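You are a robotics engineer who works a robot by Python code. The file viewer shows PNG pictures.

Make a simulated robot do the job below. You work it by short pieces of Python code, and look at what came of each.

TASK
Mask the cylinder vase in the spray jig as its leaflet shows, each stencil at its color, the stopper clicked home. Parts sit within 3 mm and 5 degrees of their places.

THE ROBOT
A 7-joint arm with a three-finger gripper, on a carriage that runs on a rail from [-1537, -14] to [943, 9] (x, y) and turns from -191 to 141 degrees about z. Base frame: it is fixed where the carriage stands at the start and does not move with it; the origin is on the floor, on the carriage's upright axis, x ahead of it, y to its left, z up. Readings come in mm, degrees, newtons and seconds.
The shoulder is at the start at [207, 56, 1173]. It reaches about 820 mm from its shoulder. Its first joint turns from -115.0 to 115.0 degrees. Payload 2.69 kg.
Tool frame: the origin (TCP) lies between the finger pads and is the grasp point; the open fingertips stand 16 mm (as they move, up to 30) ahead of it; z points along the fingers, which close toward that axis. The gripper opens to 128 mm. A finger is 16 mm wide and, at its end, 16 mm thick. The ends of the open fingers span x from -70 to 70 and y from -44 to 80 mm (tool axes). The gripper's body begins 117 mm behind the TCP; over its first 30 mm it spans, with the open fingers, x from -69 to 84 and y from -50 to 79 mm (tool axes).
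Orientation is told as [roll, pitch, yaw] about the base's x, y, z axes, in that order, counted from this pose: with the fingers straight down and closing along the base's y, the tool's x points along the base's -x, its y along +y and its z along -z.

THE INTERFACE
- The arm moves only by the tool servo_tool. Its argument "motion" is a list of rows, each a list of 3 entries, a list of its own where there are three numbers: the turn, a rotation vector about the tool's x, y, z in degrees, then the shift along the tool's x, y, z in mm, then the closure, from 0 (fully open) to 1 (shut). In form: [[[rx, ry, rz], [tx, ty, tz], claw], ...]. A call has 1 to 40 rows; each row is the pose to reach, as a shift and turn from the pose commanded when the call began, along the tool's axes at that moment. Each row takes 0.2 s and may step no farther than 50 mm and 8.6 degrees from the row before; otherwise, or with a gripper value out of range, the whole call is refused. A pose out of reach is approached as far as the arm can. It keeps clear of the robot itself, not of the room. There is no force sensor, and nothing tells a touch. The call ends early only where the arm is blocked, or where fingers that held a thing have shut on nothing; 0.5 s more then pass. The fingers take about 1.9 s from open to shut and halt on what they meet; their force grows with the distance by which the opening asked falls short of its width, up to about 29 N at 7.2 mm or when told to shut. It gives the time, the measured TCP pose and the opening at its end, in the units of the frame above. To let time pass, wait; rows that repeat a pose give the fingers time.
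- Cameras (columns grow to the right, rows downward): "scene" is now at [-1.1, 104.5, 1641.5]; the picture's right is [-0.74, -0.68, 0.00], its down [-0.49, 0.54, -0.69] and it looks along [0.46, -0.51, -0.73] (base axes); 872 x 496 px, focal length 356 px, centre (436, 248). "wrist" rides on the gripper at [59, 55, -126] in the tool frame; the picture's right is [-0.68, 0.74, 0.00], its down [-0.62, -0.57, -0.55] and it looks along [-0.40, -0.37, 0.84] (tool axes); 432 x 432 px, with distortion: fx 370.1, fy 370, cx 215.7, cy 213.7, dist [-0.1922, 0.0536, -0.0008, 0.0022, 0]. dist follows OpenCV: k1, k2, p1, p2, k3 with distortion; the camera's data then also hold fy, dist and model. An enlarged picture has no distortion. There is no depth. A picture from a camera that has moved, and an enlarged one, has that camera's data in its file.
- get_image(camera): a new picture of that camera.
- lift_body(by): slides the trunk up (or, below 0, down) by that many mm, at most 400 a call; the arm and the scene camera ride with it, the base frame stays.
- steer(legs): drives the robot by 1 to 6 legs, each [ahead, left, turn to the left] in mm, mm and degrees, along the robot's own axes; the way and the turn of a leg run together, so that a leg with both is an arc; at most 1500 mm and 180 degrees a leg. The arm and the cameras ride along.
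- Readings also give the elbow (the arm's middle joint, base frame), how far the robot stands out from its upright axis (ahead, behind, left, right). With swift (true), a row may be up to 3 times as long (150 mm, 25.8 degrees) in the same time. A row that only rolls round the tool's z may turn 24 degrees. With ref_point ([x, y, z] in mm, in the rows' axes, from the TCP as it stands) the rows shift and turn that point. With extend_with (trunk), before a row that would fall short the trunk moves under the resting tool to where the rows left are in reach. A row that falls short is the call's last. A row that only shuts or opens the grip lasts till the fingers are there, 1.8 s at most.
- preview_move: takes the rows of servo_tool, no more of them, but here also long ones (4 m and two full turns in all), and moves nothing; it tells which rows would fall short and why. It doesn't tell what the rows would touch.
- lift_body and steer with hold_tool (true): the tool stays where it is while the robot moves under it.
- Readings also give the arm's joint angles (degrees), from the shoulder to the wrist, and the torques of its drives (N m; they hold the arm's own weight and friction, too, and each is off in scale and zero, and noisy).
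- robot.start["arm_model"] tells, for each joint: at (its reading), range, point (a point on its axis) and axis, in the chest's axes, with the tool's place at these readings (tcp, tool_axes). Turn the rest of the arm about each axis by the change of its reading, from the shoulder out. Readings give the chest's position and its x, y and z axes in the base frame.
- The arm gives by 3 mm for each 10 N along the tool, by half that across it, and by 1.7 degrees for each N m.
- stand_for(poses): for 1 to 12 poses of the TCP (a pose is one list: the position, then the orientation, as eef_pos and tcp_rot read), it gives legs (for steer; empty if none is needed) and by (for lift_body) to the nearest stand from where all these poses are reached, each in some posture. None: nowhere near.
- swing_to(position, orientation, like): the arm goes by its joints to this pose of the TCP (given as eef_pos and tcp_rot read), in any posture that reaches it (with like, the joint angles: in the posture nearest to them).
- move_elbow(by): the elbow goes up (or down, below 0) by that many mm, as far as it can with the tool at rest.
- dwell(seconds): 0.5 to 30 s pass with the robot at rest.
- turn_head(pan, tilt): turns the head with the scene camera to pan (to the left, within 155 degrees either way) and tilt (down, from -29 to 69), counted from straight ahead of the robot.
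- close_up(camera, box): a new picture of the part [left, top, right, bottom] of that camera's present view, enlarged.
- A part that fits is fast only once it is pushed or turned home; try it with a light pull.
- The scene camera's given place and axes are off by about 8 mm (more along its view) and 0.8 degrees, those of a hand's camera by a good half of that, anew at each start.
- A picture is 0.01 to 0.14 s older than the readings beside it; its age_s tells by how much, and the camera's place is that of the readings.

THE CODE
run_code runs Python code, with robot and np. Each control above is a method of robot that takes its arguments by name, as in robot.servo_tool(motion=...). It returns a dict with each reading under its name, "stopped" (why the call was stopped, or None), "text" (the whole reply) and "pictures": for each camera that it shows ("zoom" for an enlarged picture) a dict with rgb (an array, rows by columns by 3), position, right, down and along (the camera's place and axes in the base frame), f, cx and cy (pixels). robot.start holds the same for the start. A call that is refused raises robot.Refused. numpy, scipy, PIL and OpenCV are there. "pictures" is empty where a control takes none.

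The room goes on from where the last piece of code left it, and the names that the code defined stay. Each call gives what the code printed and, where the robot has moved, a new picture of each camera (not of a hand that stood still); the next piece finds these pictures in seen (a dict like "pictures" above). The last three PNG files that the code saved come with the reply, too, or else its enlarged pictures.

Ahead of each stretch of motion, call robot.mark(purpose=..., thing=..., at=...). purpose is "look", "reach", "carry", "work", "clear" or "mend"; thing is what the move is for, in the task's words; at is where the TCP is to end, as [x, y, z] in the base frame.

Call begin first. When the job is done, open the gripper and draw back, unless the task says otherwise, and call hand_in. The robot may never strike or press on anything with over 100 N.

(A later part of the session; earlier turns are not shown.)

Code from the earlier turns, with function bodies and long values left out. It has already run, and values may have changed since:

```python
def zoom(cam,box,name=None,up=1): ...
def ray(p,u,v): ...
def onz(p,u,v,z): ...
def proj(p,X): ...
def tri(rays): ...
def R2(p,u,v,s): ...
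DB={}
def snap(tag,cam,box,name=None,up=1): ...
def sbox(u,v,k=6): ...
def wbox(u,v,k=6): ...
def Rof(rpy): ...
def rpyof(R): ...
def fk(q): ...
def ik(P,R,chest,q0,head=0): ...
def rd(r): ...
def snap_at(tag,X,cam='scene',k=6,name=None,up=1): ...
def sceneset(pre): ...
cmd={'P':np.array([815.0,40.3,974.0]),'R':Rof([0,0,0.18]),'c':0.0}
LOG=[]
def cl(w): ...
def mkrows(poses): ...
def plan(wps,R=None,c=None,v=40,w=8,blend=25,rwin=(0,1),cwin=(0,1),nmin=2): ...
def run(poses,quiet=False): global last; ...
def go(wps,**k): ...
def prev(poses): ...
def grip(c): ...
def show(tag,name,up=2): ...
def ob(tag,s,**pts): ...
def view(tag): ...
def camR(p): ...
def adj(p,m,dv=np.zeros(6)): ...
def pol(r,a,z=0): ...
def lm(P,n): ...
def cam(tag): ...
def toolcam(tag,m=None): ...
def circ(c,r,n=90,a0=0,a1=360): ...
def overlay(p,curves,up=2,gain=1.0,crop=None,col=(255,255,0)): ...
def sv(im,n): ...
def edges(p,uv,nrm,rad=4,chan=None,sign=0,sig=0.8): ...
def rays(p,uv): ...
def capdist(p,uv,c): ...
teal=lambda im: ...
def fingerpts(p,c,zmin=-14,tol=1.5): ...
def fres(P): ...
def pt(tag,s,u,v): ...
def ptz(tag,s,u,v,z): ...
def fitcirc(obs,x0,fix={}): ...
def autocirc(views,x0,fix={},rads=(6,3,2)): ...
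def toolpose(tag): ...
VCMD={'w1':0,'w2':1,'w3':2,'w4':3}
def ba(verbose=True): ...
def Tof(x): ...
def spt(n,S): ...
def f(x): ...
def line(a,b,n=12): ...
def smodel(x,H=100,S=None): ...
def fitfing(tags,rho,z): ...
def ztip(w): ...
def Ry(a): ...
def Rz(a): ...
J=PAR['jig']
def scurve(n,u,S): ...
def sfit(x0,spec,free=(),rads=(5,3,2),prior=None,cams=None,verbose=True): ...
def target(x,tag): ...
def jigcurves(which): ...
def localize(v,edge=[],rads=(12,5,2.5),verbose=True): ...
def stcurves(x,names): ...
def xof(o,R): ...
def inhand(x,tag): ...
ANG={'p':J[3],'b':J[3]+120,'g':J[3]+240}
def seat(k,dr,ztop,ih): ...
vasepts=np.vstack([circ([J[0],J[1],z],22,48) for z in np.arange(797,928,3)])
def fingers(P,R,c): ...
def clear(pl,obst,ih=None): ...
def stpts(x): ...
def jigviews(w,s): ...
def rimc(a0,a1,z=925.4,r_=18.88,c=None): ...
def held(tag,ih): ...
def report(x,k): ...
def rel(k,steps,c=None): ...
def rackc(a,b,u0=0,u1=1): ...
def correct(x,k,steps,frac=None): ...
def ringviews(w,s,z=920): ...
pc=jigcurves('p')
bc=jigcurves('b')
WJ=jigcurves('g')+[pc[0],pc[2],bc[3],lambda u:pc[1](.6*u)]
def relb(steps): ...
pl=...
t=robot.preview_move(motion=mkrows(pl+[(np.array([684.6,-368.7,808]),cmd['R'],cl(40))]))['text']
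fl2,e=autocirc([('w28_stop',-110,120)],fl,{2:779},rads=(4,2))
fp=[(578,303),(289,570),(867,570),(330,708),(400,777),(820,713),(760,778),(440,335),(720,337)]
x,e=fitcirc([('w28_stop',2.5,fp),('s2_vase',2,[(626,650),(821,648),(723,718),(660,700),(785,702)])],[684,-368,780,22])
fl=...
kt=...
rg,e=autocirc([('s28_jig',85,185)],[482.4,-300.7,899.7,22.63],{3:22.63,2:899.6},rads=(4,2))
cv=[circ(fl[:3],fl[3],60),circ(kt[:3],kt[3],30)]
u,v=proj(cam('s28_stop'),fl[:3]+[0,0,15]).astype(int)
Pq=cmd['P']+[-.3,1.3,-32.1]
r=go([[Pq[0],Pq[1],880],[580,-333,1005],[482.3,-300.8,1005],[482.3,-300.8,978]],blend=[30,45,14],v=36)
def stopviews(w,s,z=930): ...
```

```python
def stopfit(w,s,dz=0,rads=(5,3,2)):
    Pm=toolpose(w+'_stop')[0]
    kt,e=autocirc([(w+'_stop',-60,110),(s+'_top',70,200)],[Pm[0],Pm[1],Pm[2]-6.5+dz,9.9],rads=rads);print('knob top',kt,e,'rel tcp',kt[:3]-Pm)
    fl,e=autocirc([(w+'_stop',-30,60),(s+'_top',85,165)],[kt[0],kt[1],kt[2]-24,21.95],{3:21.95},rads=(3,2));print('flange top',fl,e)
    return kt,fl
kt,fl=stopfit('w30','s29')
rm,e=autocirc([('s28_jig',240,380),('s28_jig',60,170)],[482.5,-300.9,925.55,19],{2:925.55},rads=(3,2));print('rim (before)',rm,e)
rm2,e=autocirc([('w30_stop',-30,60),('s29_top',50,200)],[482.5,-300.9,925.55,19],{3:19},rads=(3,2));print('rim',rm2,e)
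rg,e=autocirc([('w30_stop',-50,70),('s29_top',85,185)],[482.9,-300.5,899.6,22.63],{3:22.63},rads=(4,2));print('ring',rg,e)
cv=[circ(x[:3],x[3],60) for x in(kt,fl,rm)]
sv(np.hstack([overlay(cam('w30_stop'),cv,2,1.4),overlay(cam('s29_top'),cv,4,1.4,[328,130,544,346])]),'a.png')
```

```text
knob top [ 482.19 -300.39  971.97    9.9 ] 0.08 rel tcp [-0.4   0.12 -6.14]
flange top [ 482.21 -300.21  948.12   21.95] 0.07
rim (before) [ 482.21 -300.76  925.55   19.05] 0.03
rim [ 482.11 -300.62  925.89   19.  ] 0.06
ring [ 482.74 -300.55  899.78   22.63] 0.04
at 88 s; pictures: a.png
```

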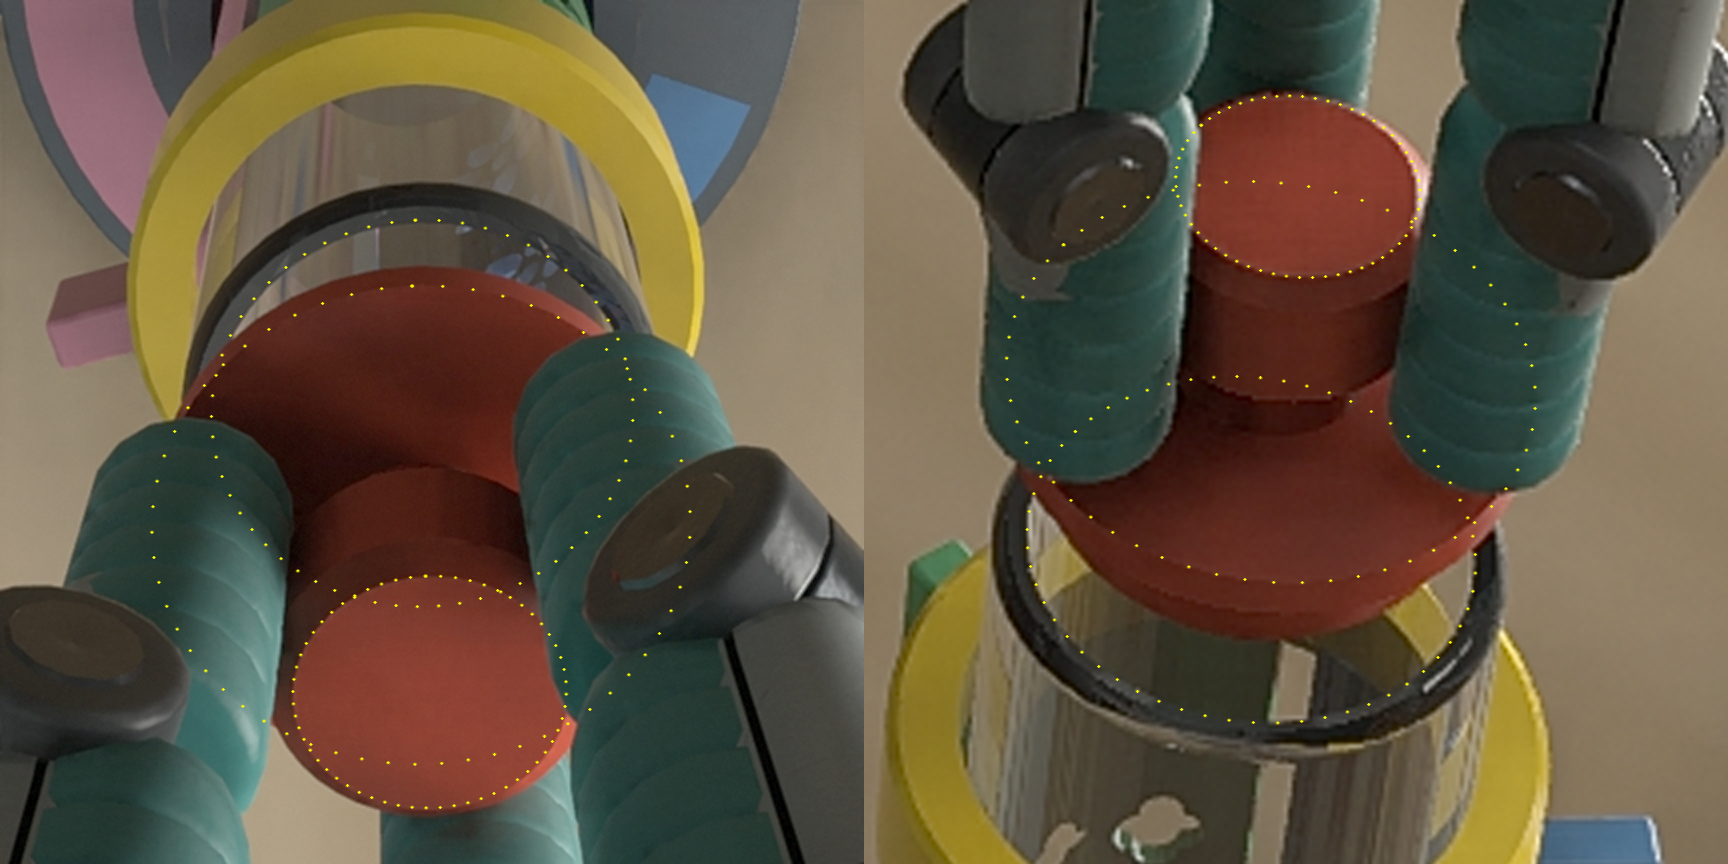

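```python
robot.mark(purpose='work',thing='stopper',at=[482.35,-301.1,961])
r=run(relb([(.05,-.3,-z) for z in (1.5,4,6.5,9,11.5,14,16,18,20)]))
stopviews('w31','s30');kt,fl=stopfit('w31','s30')
```

```text
#37 cmd [ 482.35 -301.1   958.  ] [   0.    0. -140.] err [0.75 0.6  2.  ] [-0.22 -0.05  0.  ] cam in tool [  59.1    54.42 -129.4 ]
   w 23.5 q [1.4, 82.8, 9.8, 111.2, -19.0, 69.1, 37.0] tq [0.43, -0.3, -6.62, -5.08, 0.1, -0.14, 0.05] chest [232.9, 1.5, 1052.4] t 89.7
w31 n 51 med 0.36 inl 0.96 tool err [ 0.01 -0.4   3.16] [-0.16 -0.11  0.  ]
s30 n 55 med 0.4 inl 1.0 [ 0.    0.03  0.12 -0.01 -0.   -0.01]
knob top [ 481.8  -301.34  954.68    9.86] 0.08 rel tcp [-0.56  0.16 -6.48]
flange top [ 481.87 -301.27  930.86   21.95] 0.08
at 90 s; pictures: scene, wrist, a.png
```

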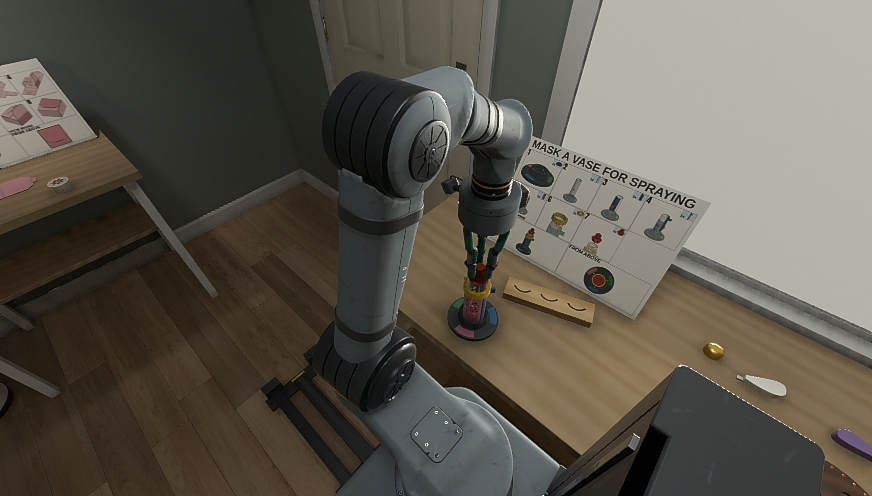

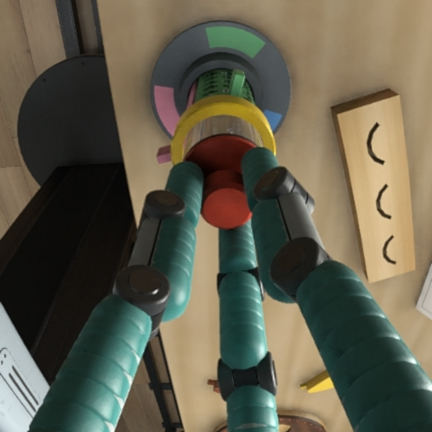

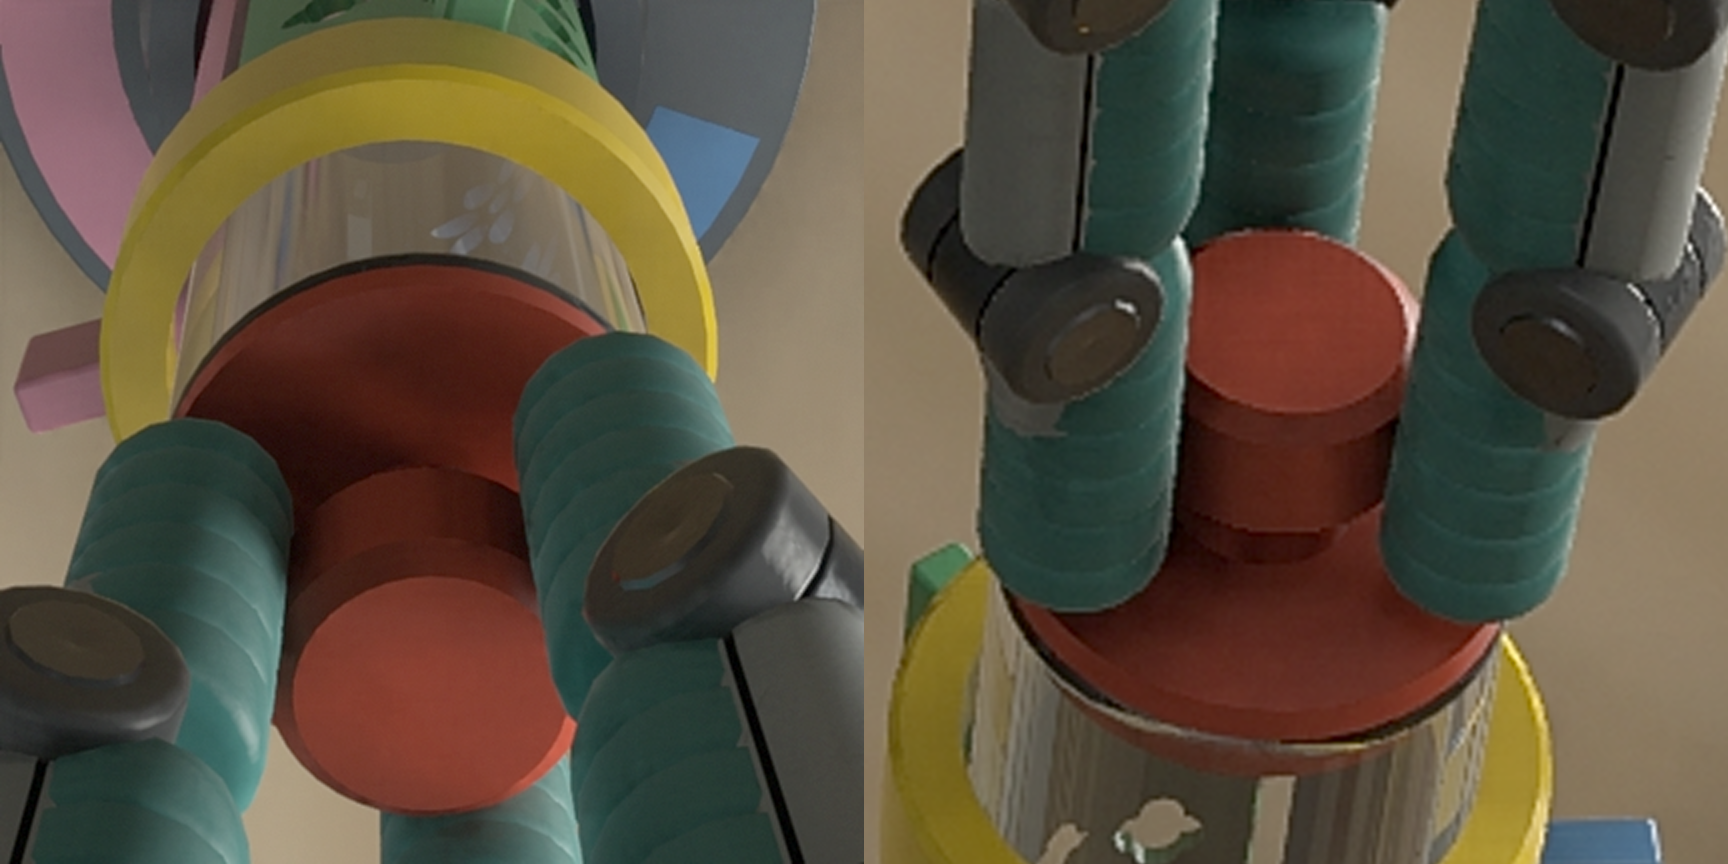

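```python
r=run(relb([(0,0,-2),(0,0,-4)]))
stopviews('w32','s31');kt,fl=stopfit('w32','s31')
import shutil;shutil.copy('a.png','b.png')
robot.mark(purpose='work',thing='stopper',at=[482.35,-301.1,964])
r=run(relb([(.1,.3,3),(.15,.45,6),(.15,.45,8.3),(.15,.45,10.2)]))
stopviews('w33','s32');kt,fl=stopfit('w33','s32')
print('ring',autocirc([('w33_stop',-50,70),('s32_top',85,185)],[482.9,-300.5,899.6,22.63],{3:22.63},rads=(4,2)))
```

```text
#38 cmd [ 482.35 -301.1   954.  ] [   0.    0. -140.] err [0.75 1.1  5.9 ] [-0.36 -0.04 -0.1 ] cam in tool [  59.94   53.56 -133.2 ]
   w 23.5 q [1.3, 82.9, 9.8, 111.4, -18.9, 68.8, 37.1] tq [0.52, -0.04, -3.95, -3.07, -0.03, -0.28, 0.07] chest [233.4, 2.7, 1053.4] t 90.3
w32 n 50 med 0.21 inl 0.96 tool err [0.13 0.06 6.99] [-0.29 -0.08  0.  ]
s31 n 55 med 0.03 inl 1.0 [ 0.    0.02  0.1  -0.01 -0.   -0.01]
knob top [ 481.88 -300.89  954.43    9.85] 0.09 rel tcp [-0.6   0.16 -6.56]
flange top [ 481.92 -300.88  930.52   21.95] 0.08
#39 cmd [ 482.5  -300.65  964.2 ] [   0.    0. -140.] err [ 0.6   0.25 -0.2 ] [-0.14  0.01  0.  ] cam in tool [  58.86   54.94 -125.3 ]
   w 23.5 q [1.6, 82.5, 9.3, 111.0, -19.3, 70.0, 36.7] tq [1.06, -0.95, -9.29, -7.44, -0.04, 0.27, -0.01] chest [235.6, 2.0, 1051.3] t 91.5
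w33 n 49 med 0.07 inl 1.0 tool err [ 0.26 -0.37 -0.3 ] [-0.12 -0.03 -0.03]
s32 n 55 med 0.06 inl 1.0 [-0.02  0.06  0.13 -0.01 -0.   -0.01]
knob top [ 482.22 -300.94  957.68    9.95] 0.05 rel tcp [-0.54  0.07 -6.22]
flange top [ 482.28 -300.87  933.78   21.95] 0.03
ring (array([ 482.69, -300.57,  899.55,   22.63]), 0.04)
at 91 s; pictures: scene, wrist, b.png, a.png
```

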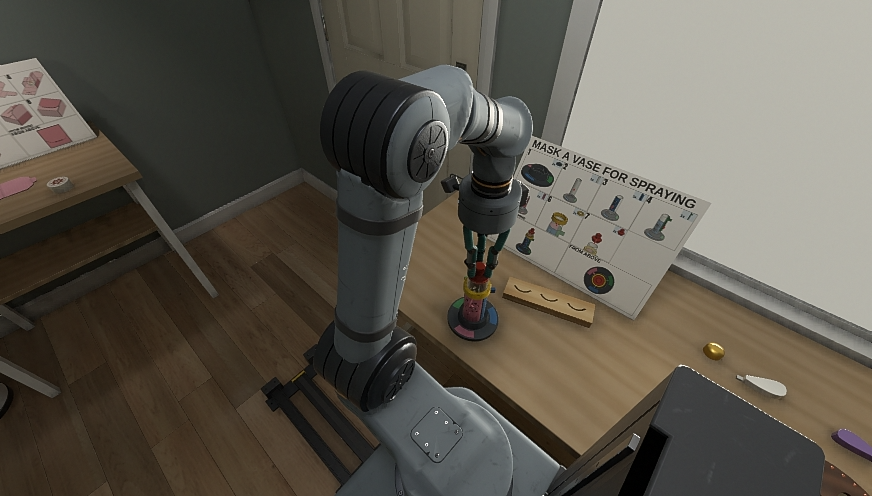

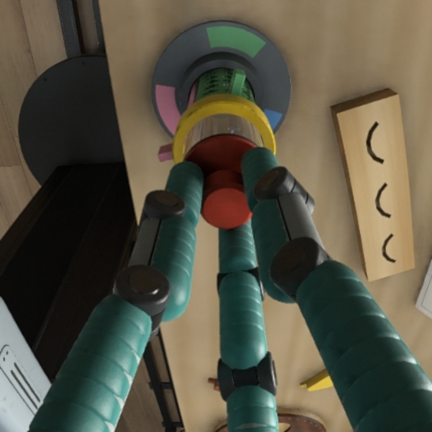

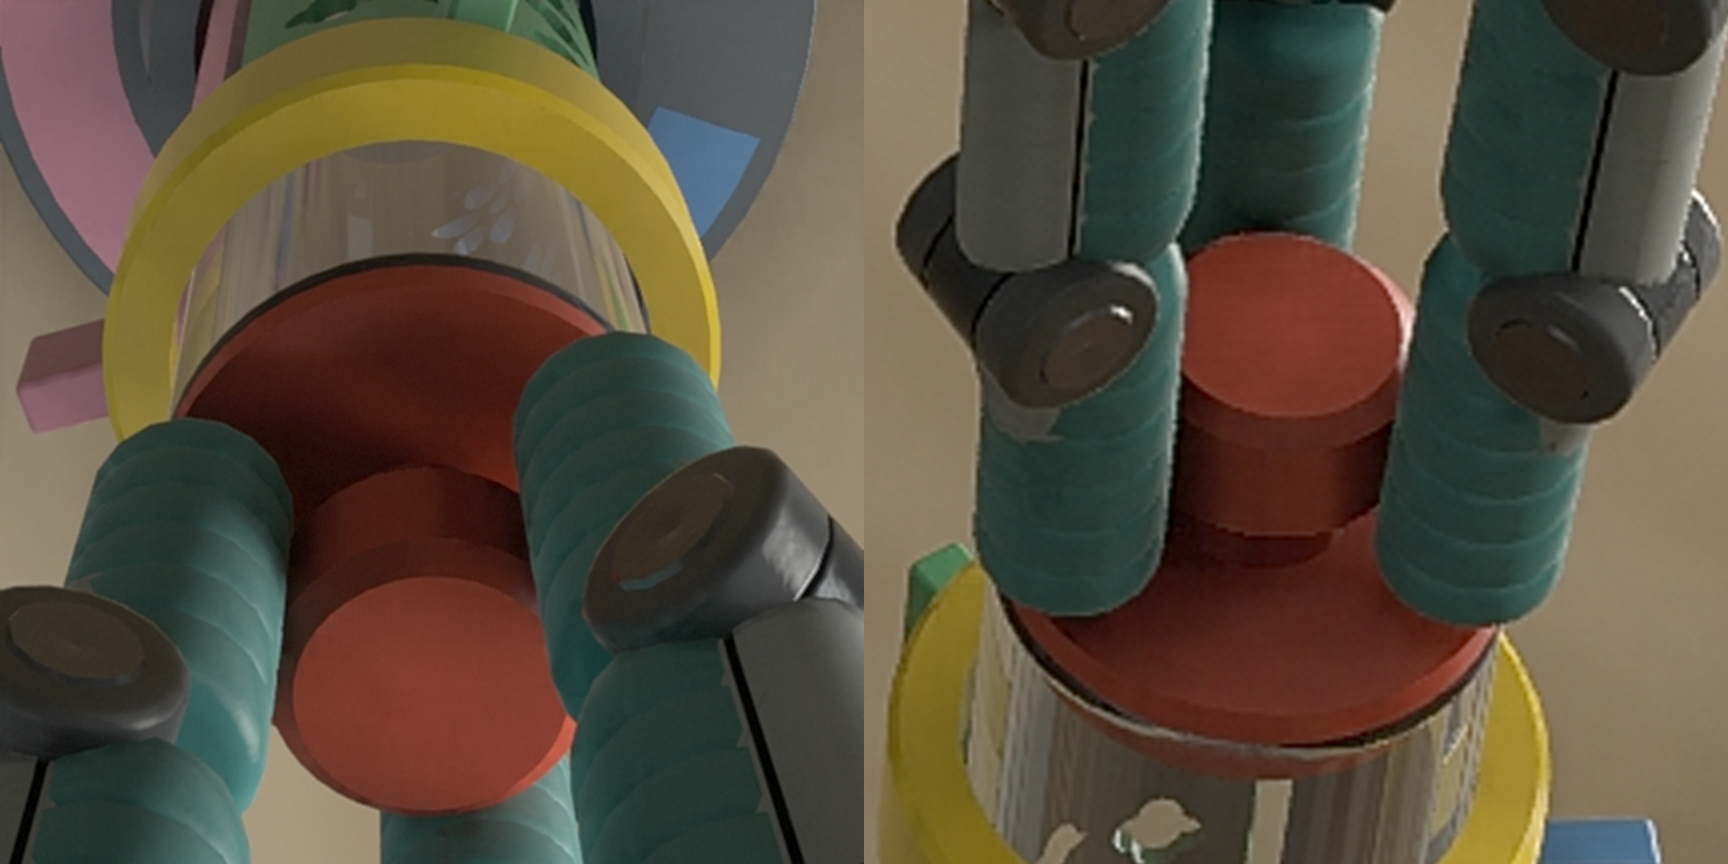

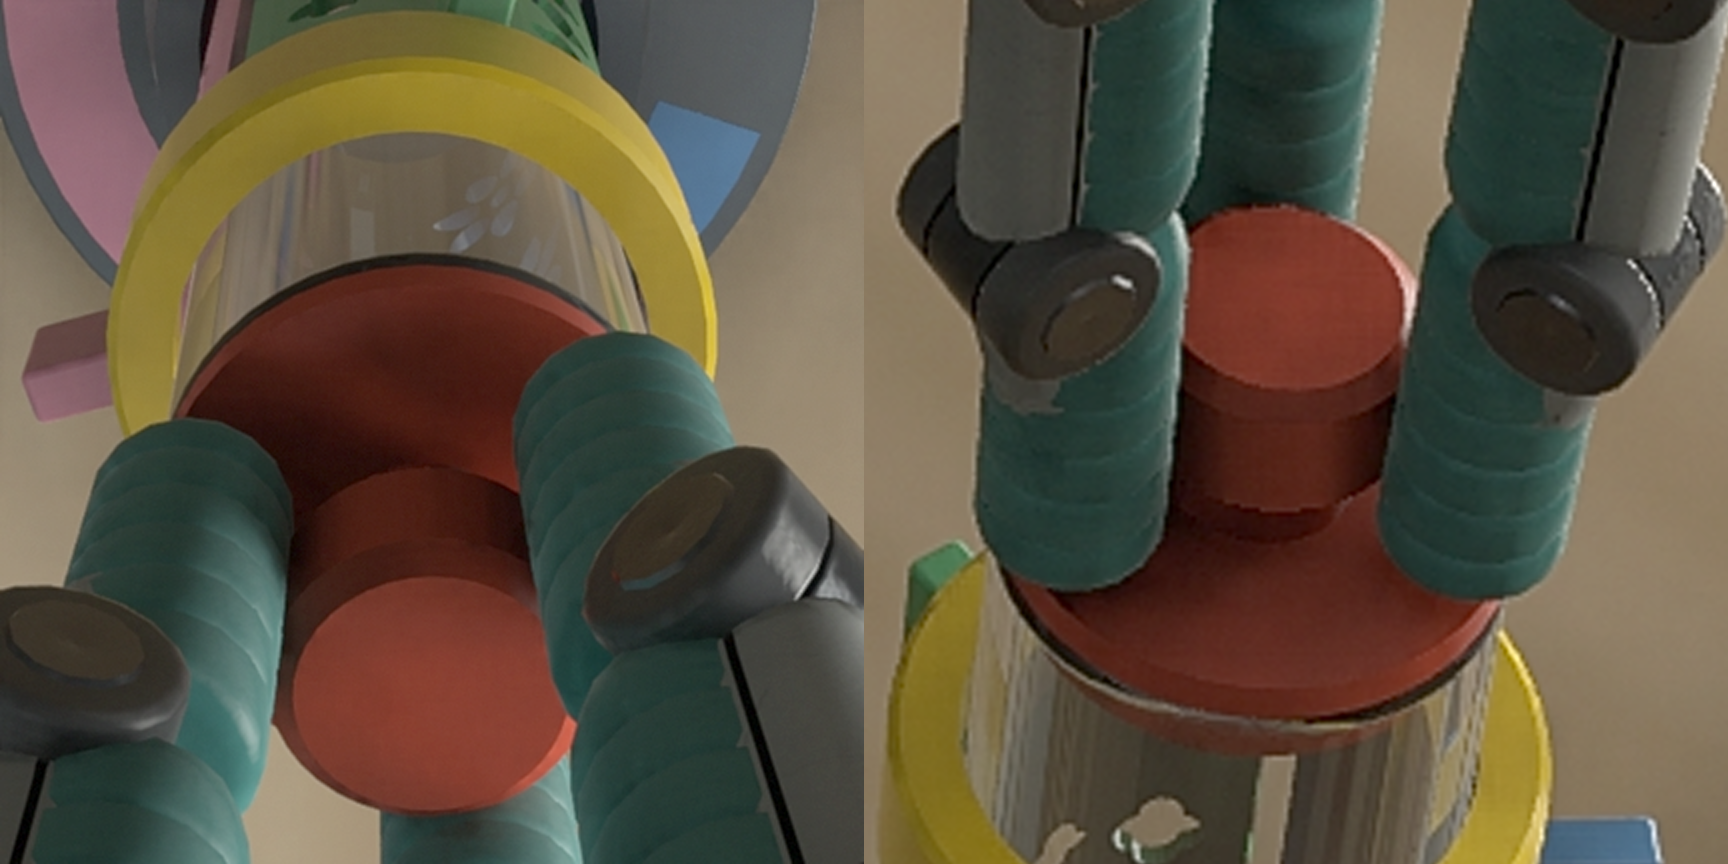

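```python
robot.mark(purpose='work',thing='stopper',at=[482.7,-300.5,960.2])
r=run(relb([(.2,.15,-2),(.2,.15,-4)]))
robot.mark(purpose='clear',thing='stopper',at=[520,-290,1060])
grip(cl(44))
pl=plan([[482.7,-300.5,1025],[520,-290,1060]],c=0.0,blend=20,v=16)
t=robot.preview_move(motion=mkrows(pl))['text'];print(t);assert 'every row' in t
r=run(pl);VCMD['w34']=len(LOG)-1
snap_at('w34_jig',[J[0],J[1],850],'wrist',2.4,'a.png',2.5);snap_at('s33_jig',[J[0],J[1],860],'scene',6)
localize('w34',[('w34_jig',WJ)]);localize('s33',[('s33_jig',jigcurves('bp'))])
print('jig',J[:4])
print('flange',autocirc([('w34_jig',-30,50),('s33_jig',85,165)],[482.6,-300.7,931,21.95],{3:21.95},rads=(3,2)))
print('knob',autocirc([('w34_jig',-60,80),('s33_jig',70,200)],[482.6,-300.7,954.9,9.9],rads=(3,2)))
print('ring',autocirc([('w34_jig',-50,70),('s33_jig',85,185)],[482.9,-300.5,899.6,22.63],{3:22.63},rads=(3,2)))
cv=sum([smodel(np.array([J[0],J[1],890,0,0,ANG[k]]),93)[3:] for k in 'bgp'],[])
sv(overlay(cam('s33_jig'),cv,2.5,1.3,[220,0,660,496]),'b.png');sv(overlay(cam('w34_jig'),cv,2.5,1.3),'a.png')
```

```text
#40 cmd [ 482.7 -300.5  960.2] [   0.    0. -140.] err [-0.9  0.1  0.3] [-0.14  0.01  0.  ] cam in tool [  59.29   54.58 -127.6 ]
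   w 23.5 q [1.5, 82.8, 9.6, 111.4, -19.0, 69.2, 36.9] tq [-0.05, -0.02, -9.26, -6.52, 0.08, 0.12, 0.05] chest [235.6, 2.0, 1051.4] t 92.1
#41 cmd [ 482.7 -300.5  960.2] [   0.    0. -140.] err [-0.9  0.2  0.4] [-0.22 -0.05  0.  ] cam in tool [  59.35   54.5  -127.6 ]
   w 43.6 q [1.5, 82.8, 9.6, 111.4, -19.0, 69.1, 36.9] tq [0.92, -0.49, -8.73, -6.9, 0.04, 0.18, 0.01] chest [235.5, 2.1, 1051.4] t 92.8
every row is in reach
#42 cmd [ 520. -290. 1060.] [   0.    0. -140.] err [-0.2 -1.1  0.5] [0.09 0.21 0.1 ] cam in tool [  59.34   55.14 -126.7 ]
   w 128.0 q [4.7, 71.4, 3.6, 94.3, -30.3, 98.7, 33.8] tq [0.25, 0.0, -8.07, -6.88, 0.11, 0.04, 0.06] chest [235.5, 2.1, 1051.3] t 95.5
w34 n 56 med 0.04 inl 1.0 tool err [-0.24 -0.34  0.86] [-0.02  0.17  0.07]
s33 n 48 med 0.21 inl 1.0 [-0.    0.02  0.13 -0.01 -0.   -0.01]
jig [ 482.95 -300.62  777.06  104.15]
flange (array([ 482.38, -299.95,  930.51,   21.95]), 0.02)
knob (array([ 482.29, -299.91,  954.53,    9.96]), 0.02)
ring (array([ 482.67, -300.49,  899.48,   22.63]), 0.01)
at 95 s; pictures: scene, wrist, b.png, a.png
```

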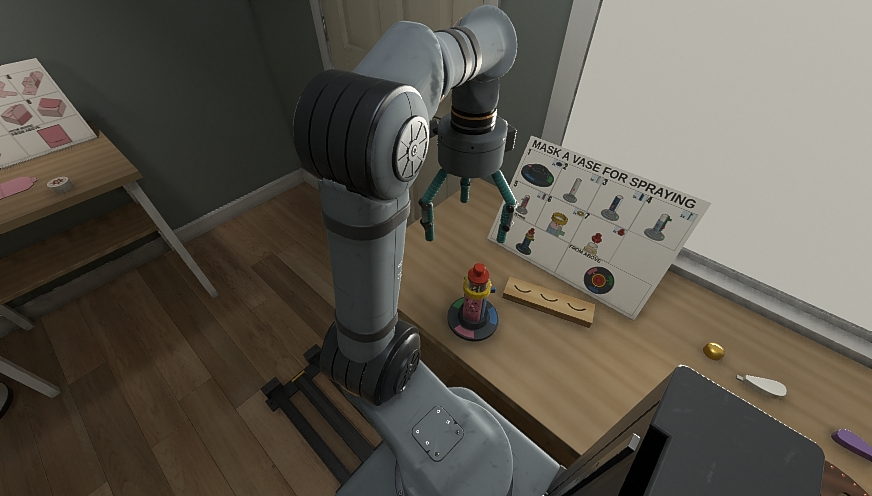

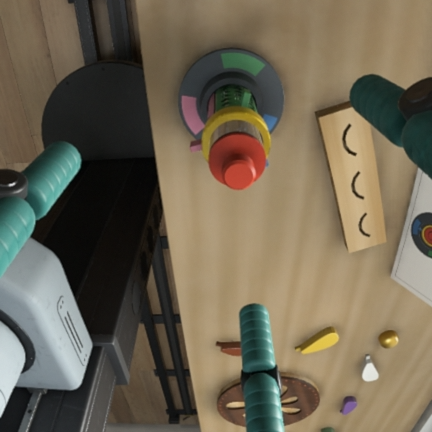

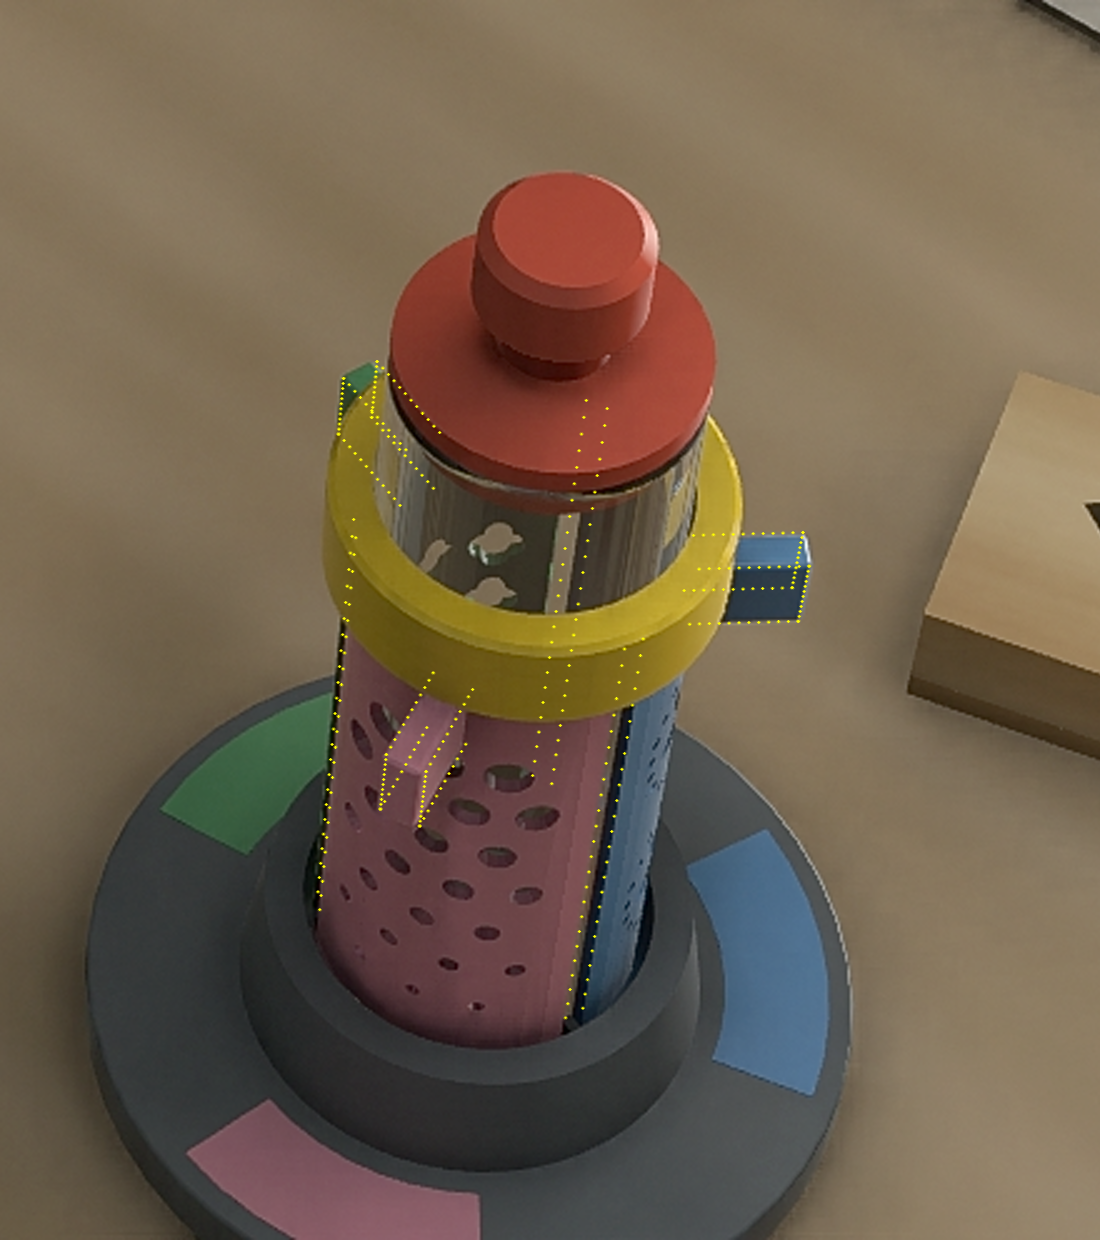

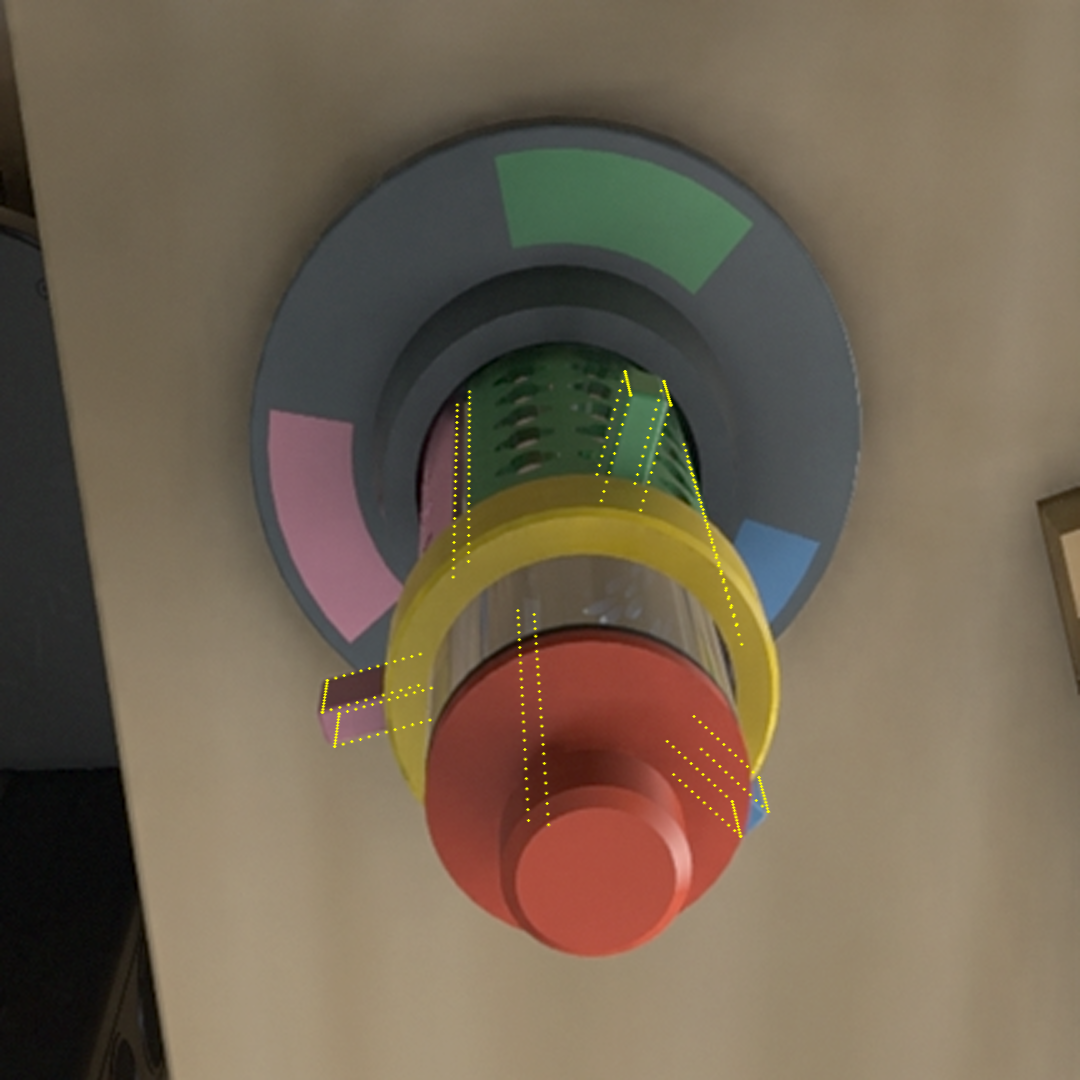

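Request:
hand_in()

```text
Handed in.
```

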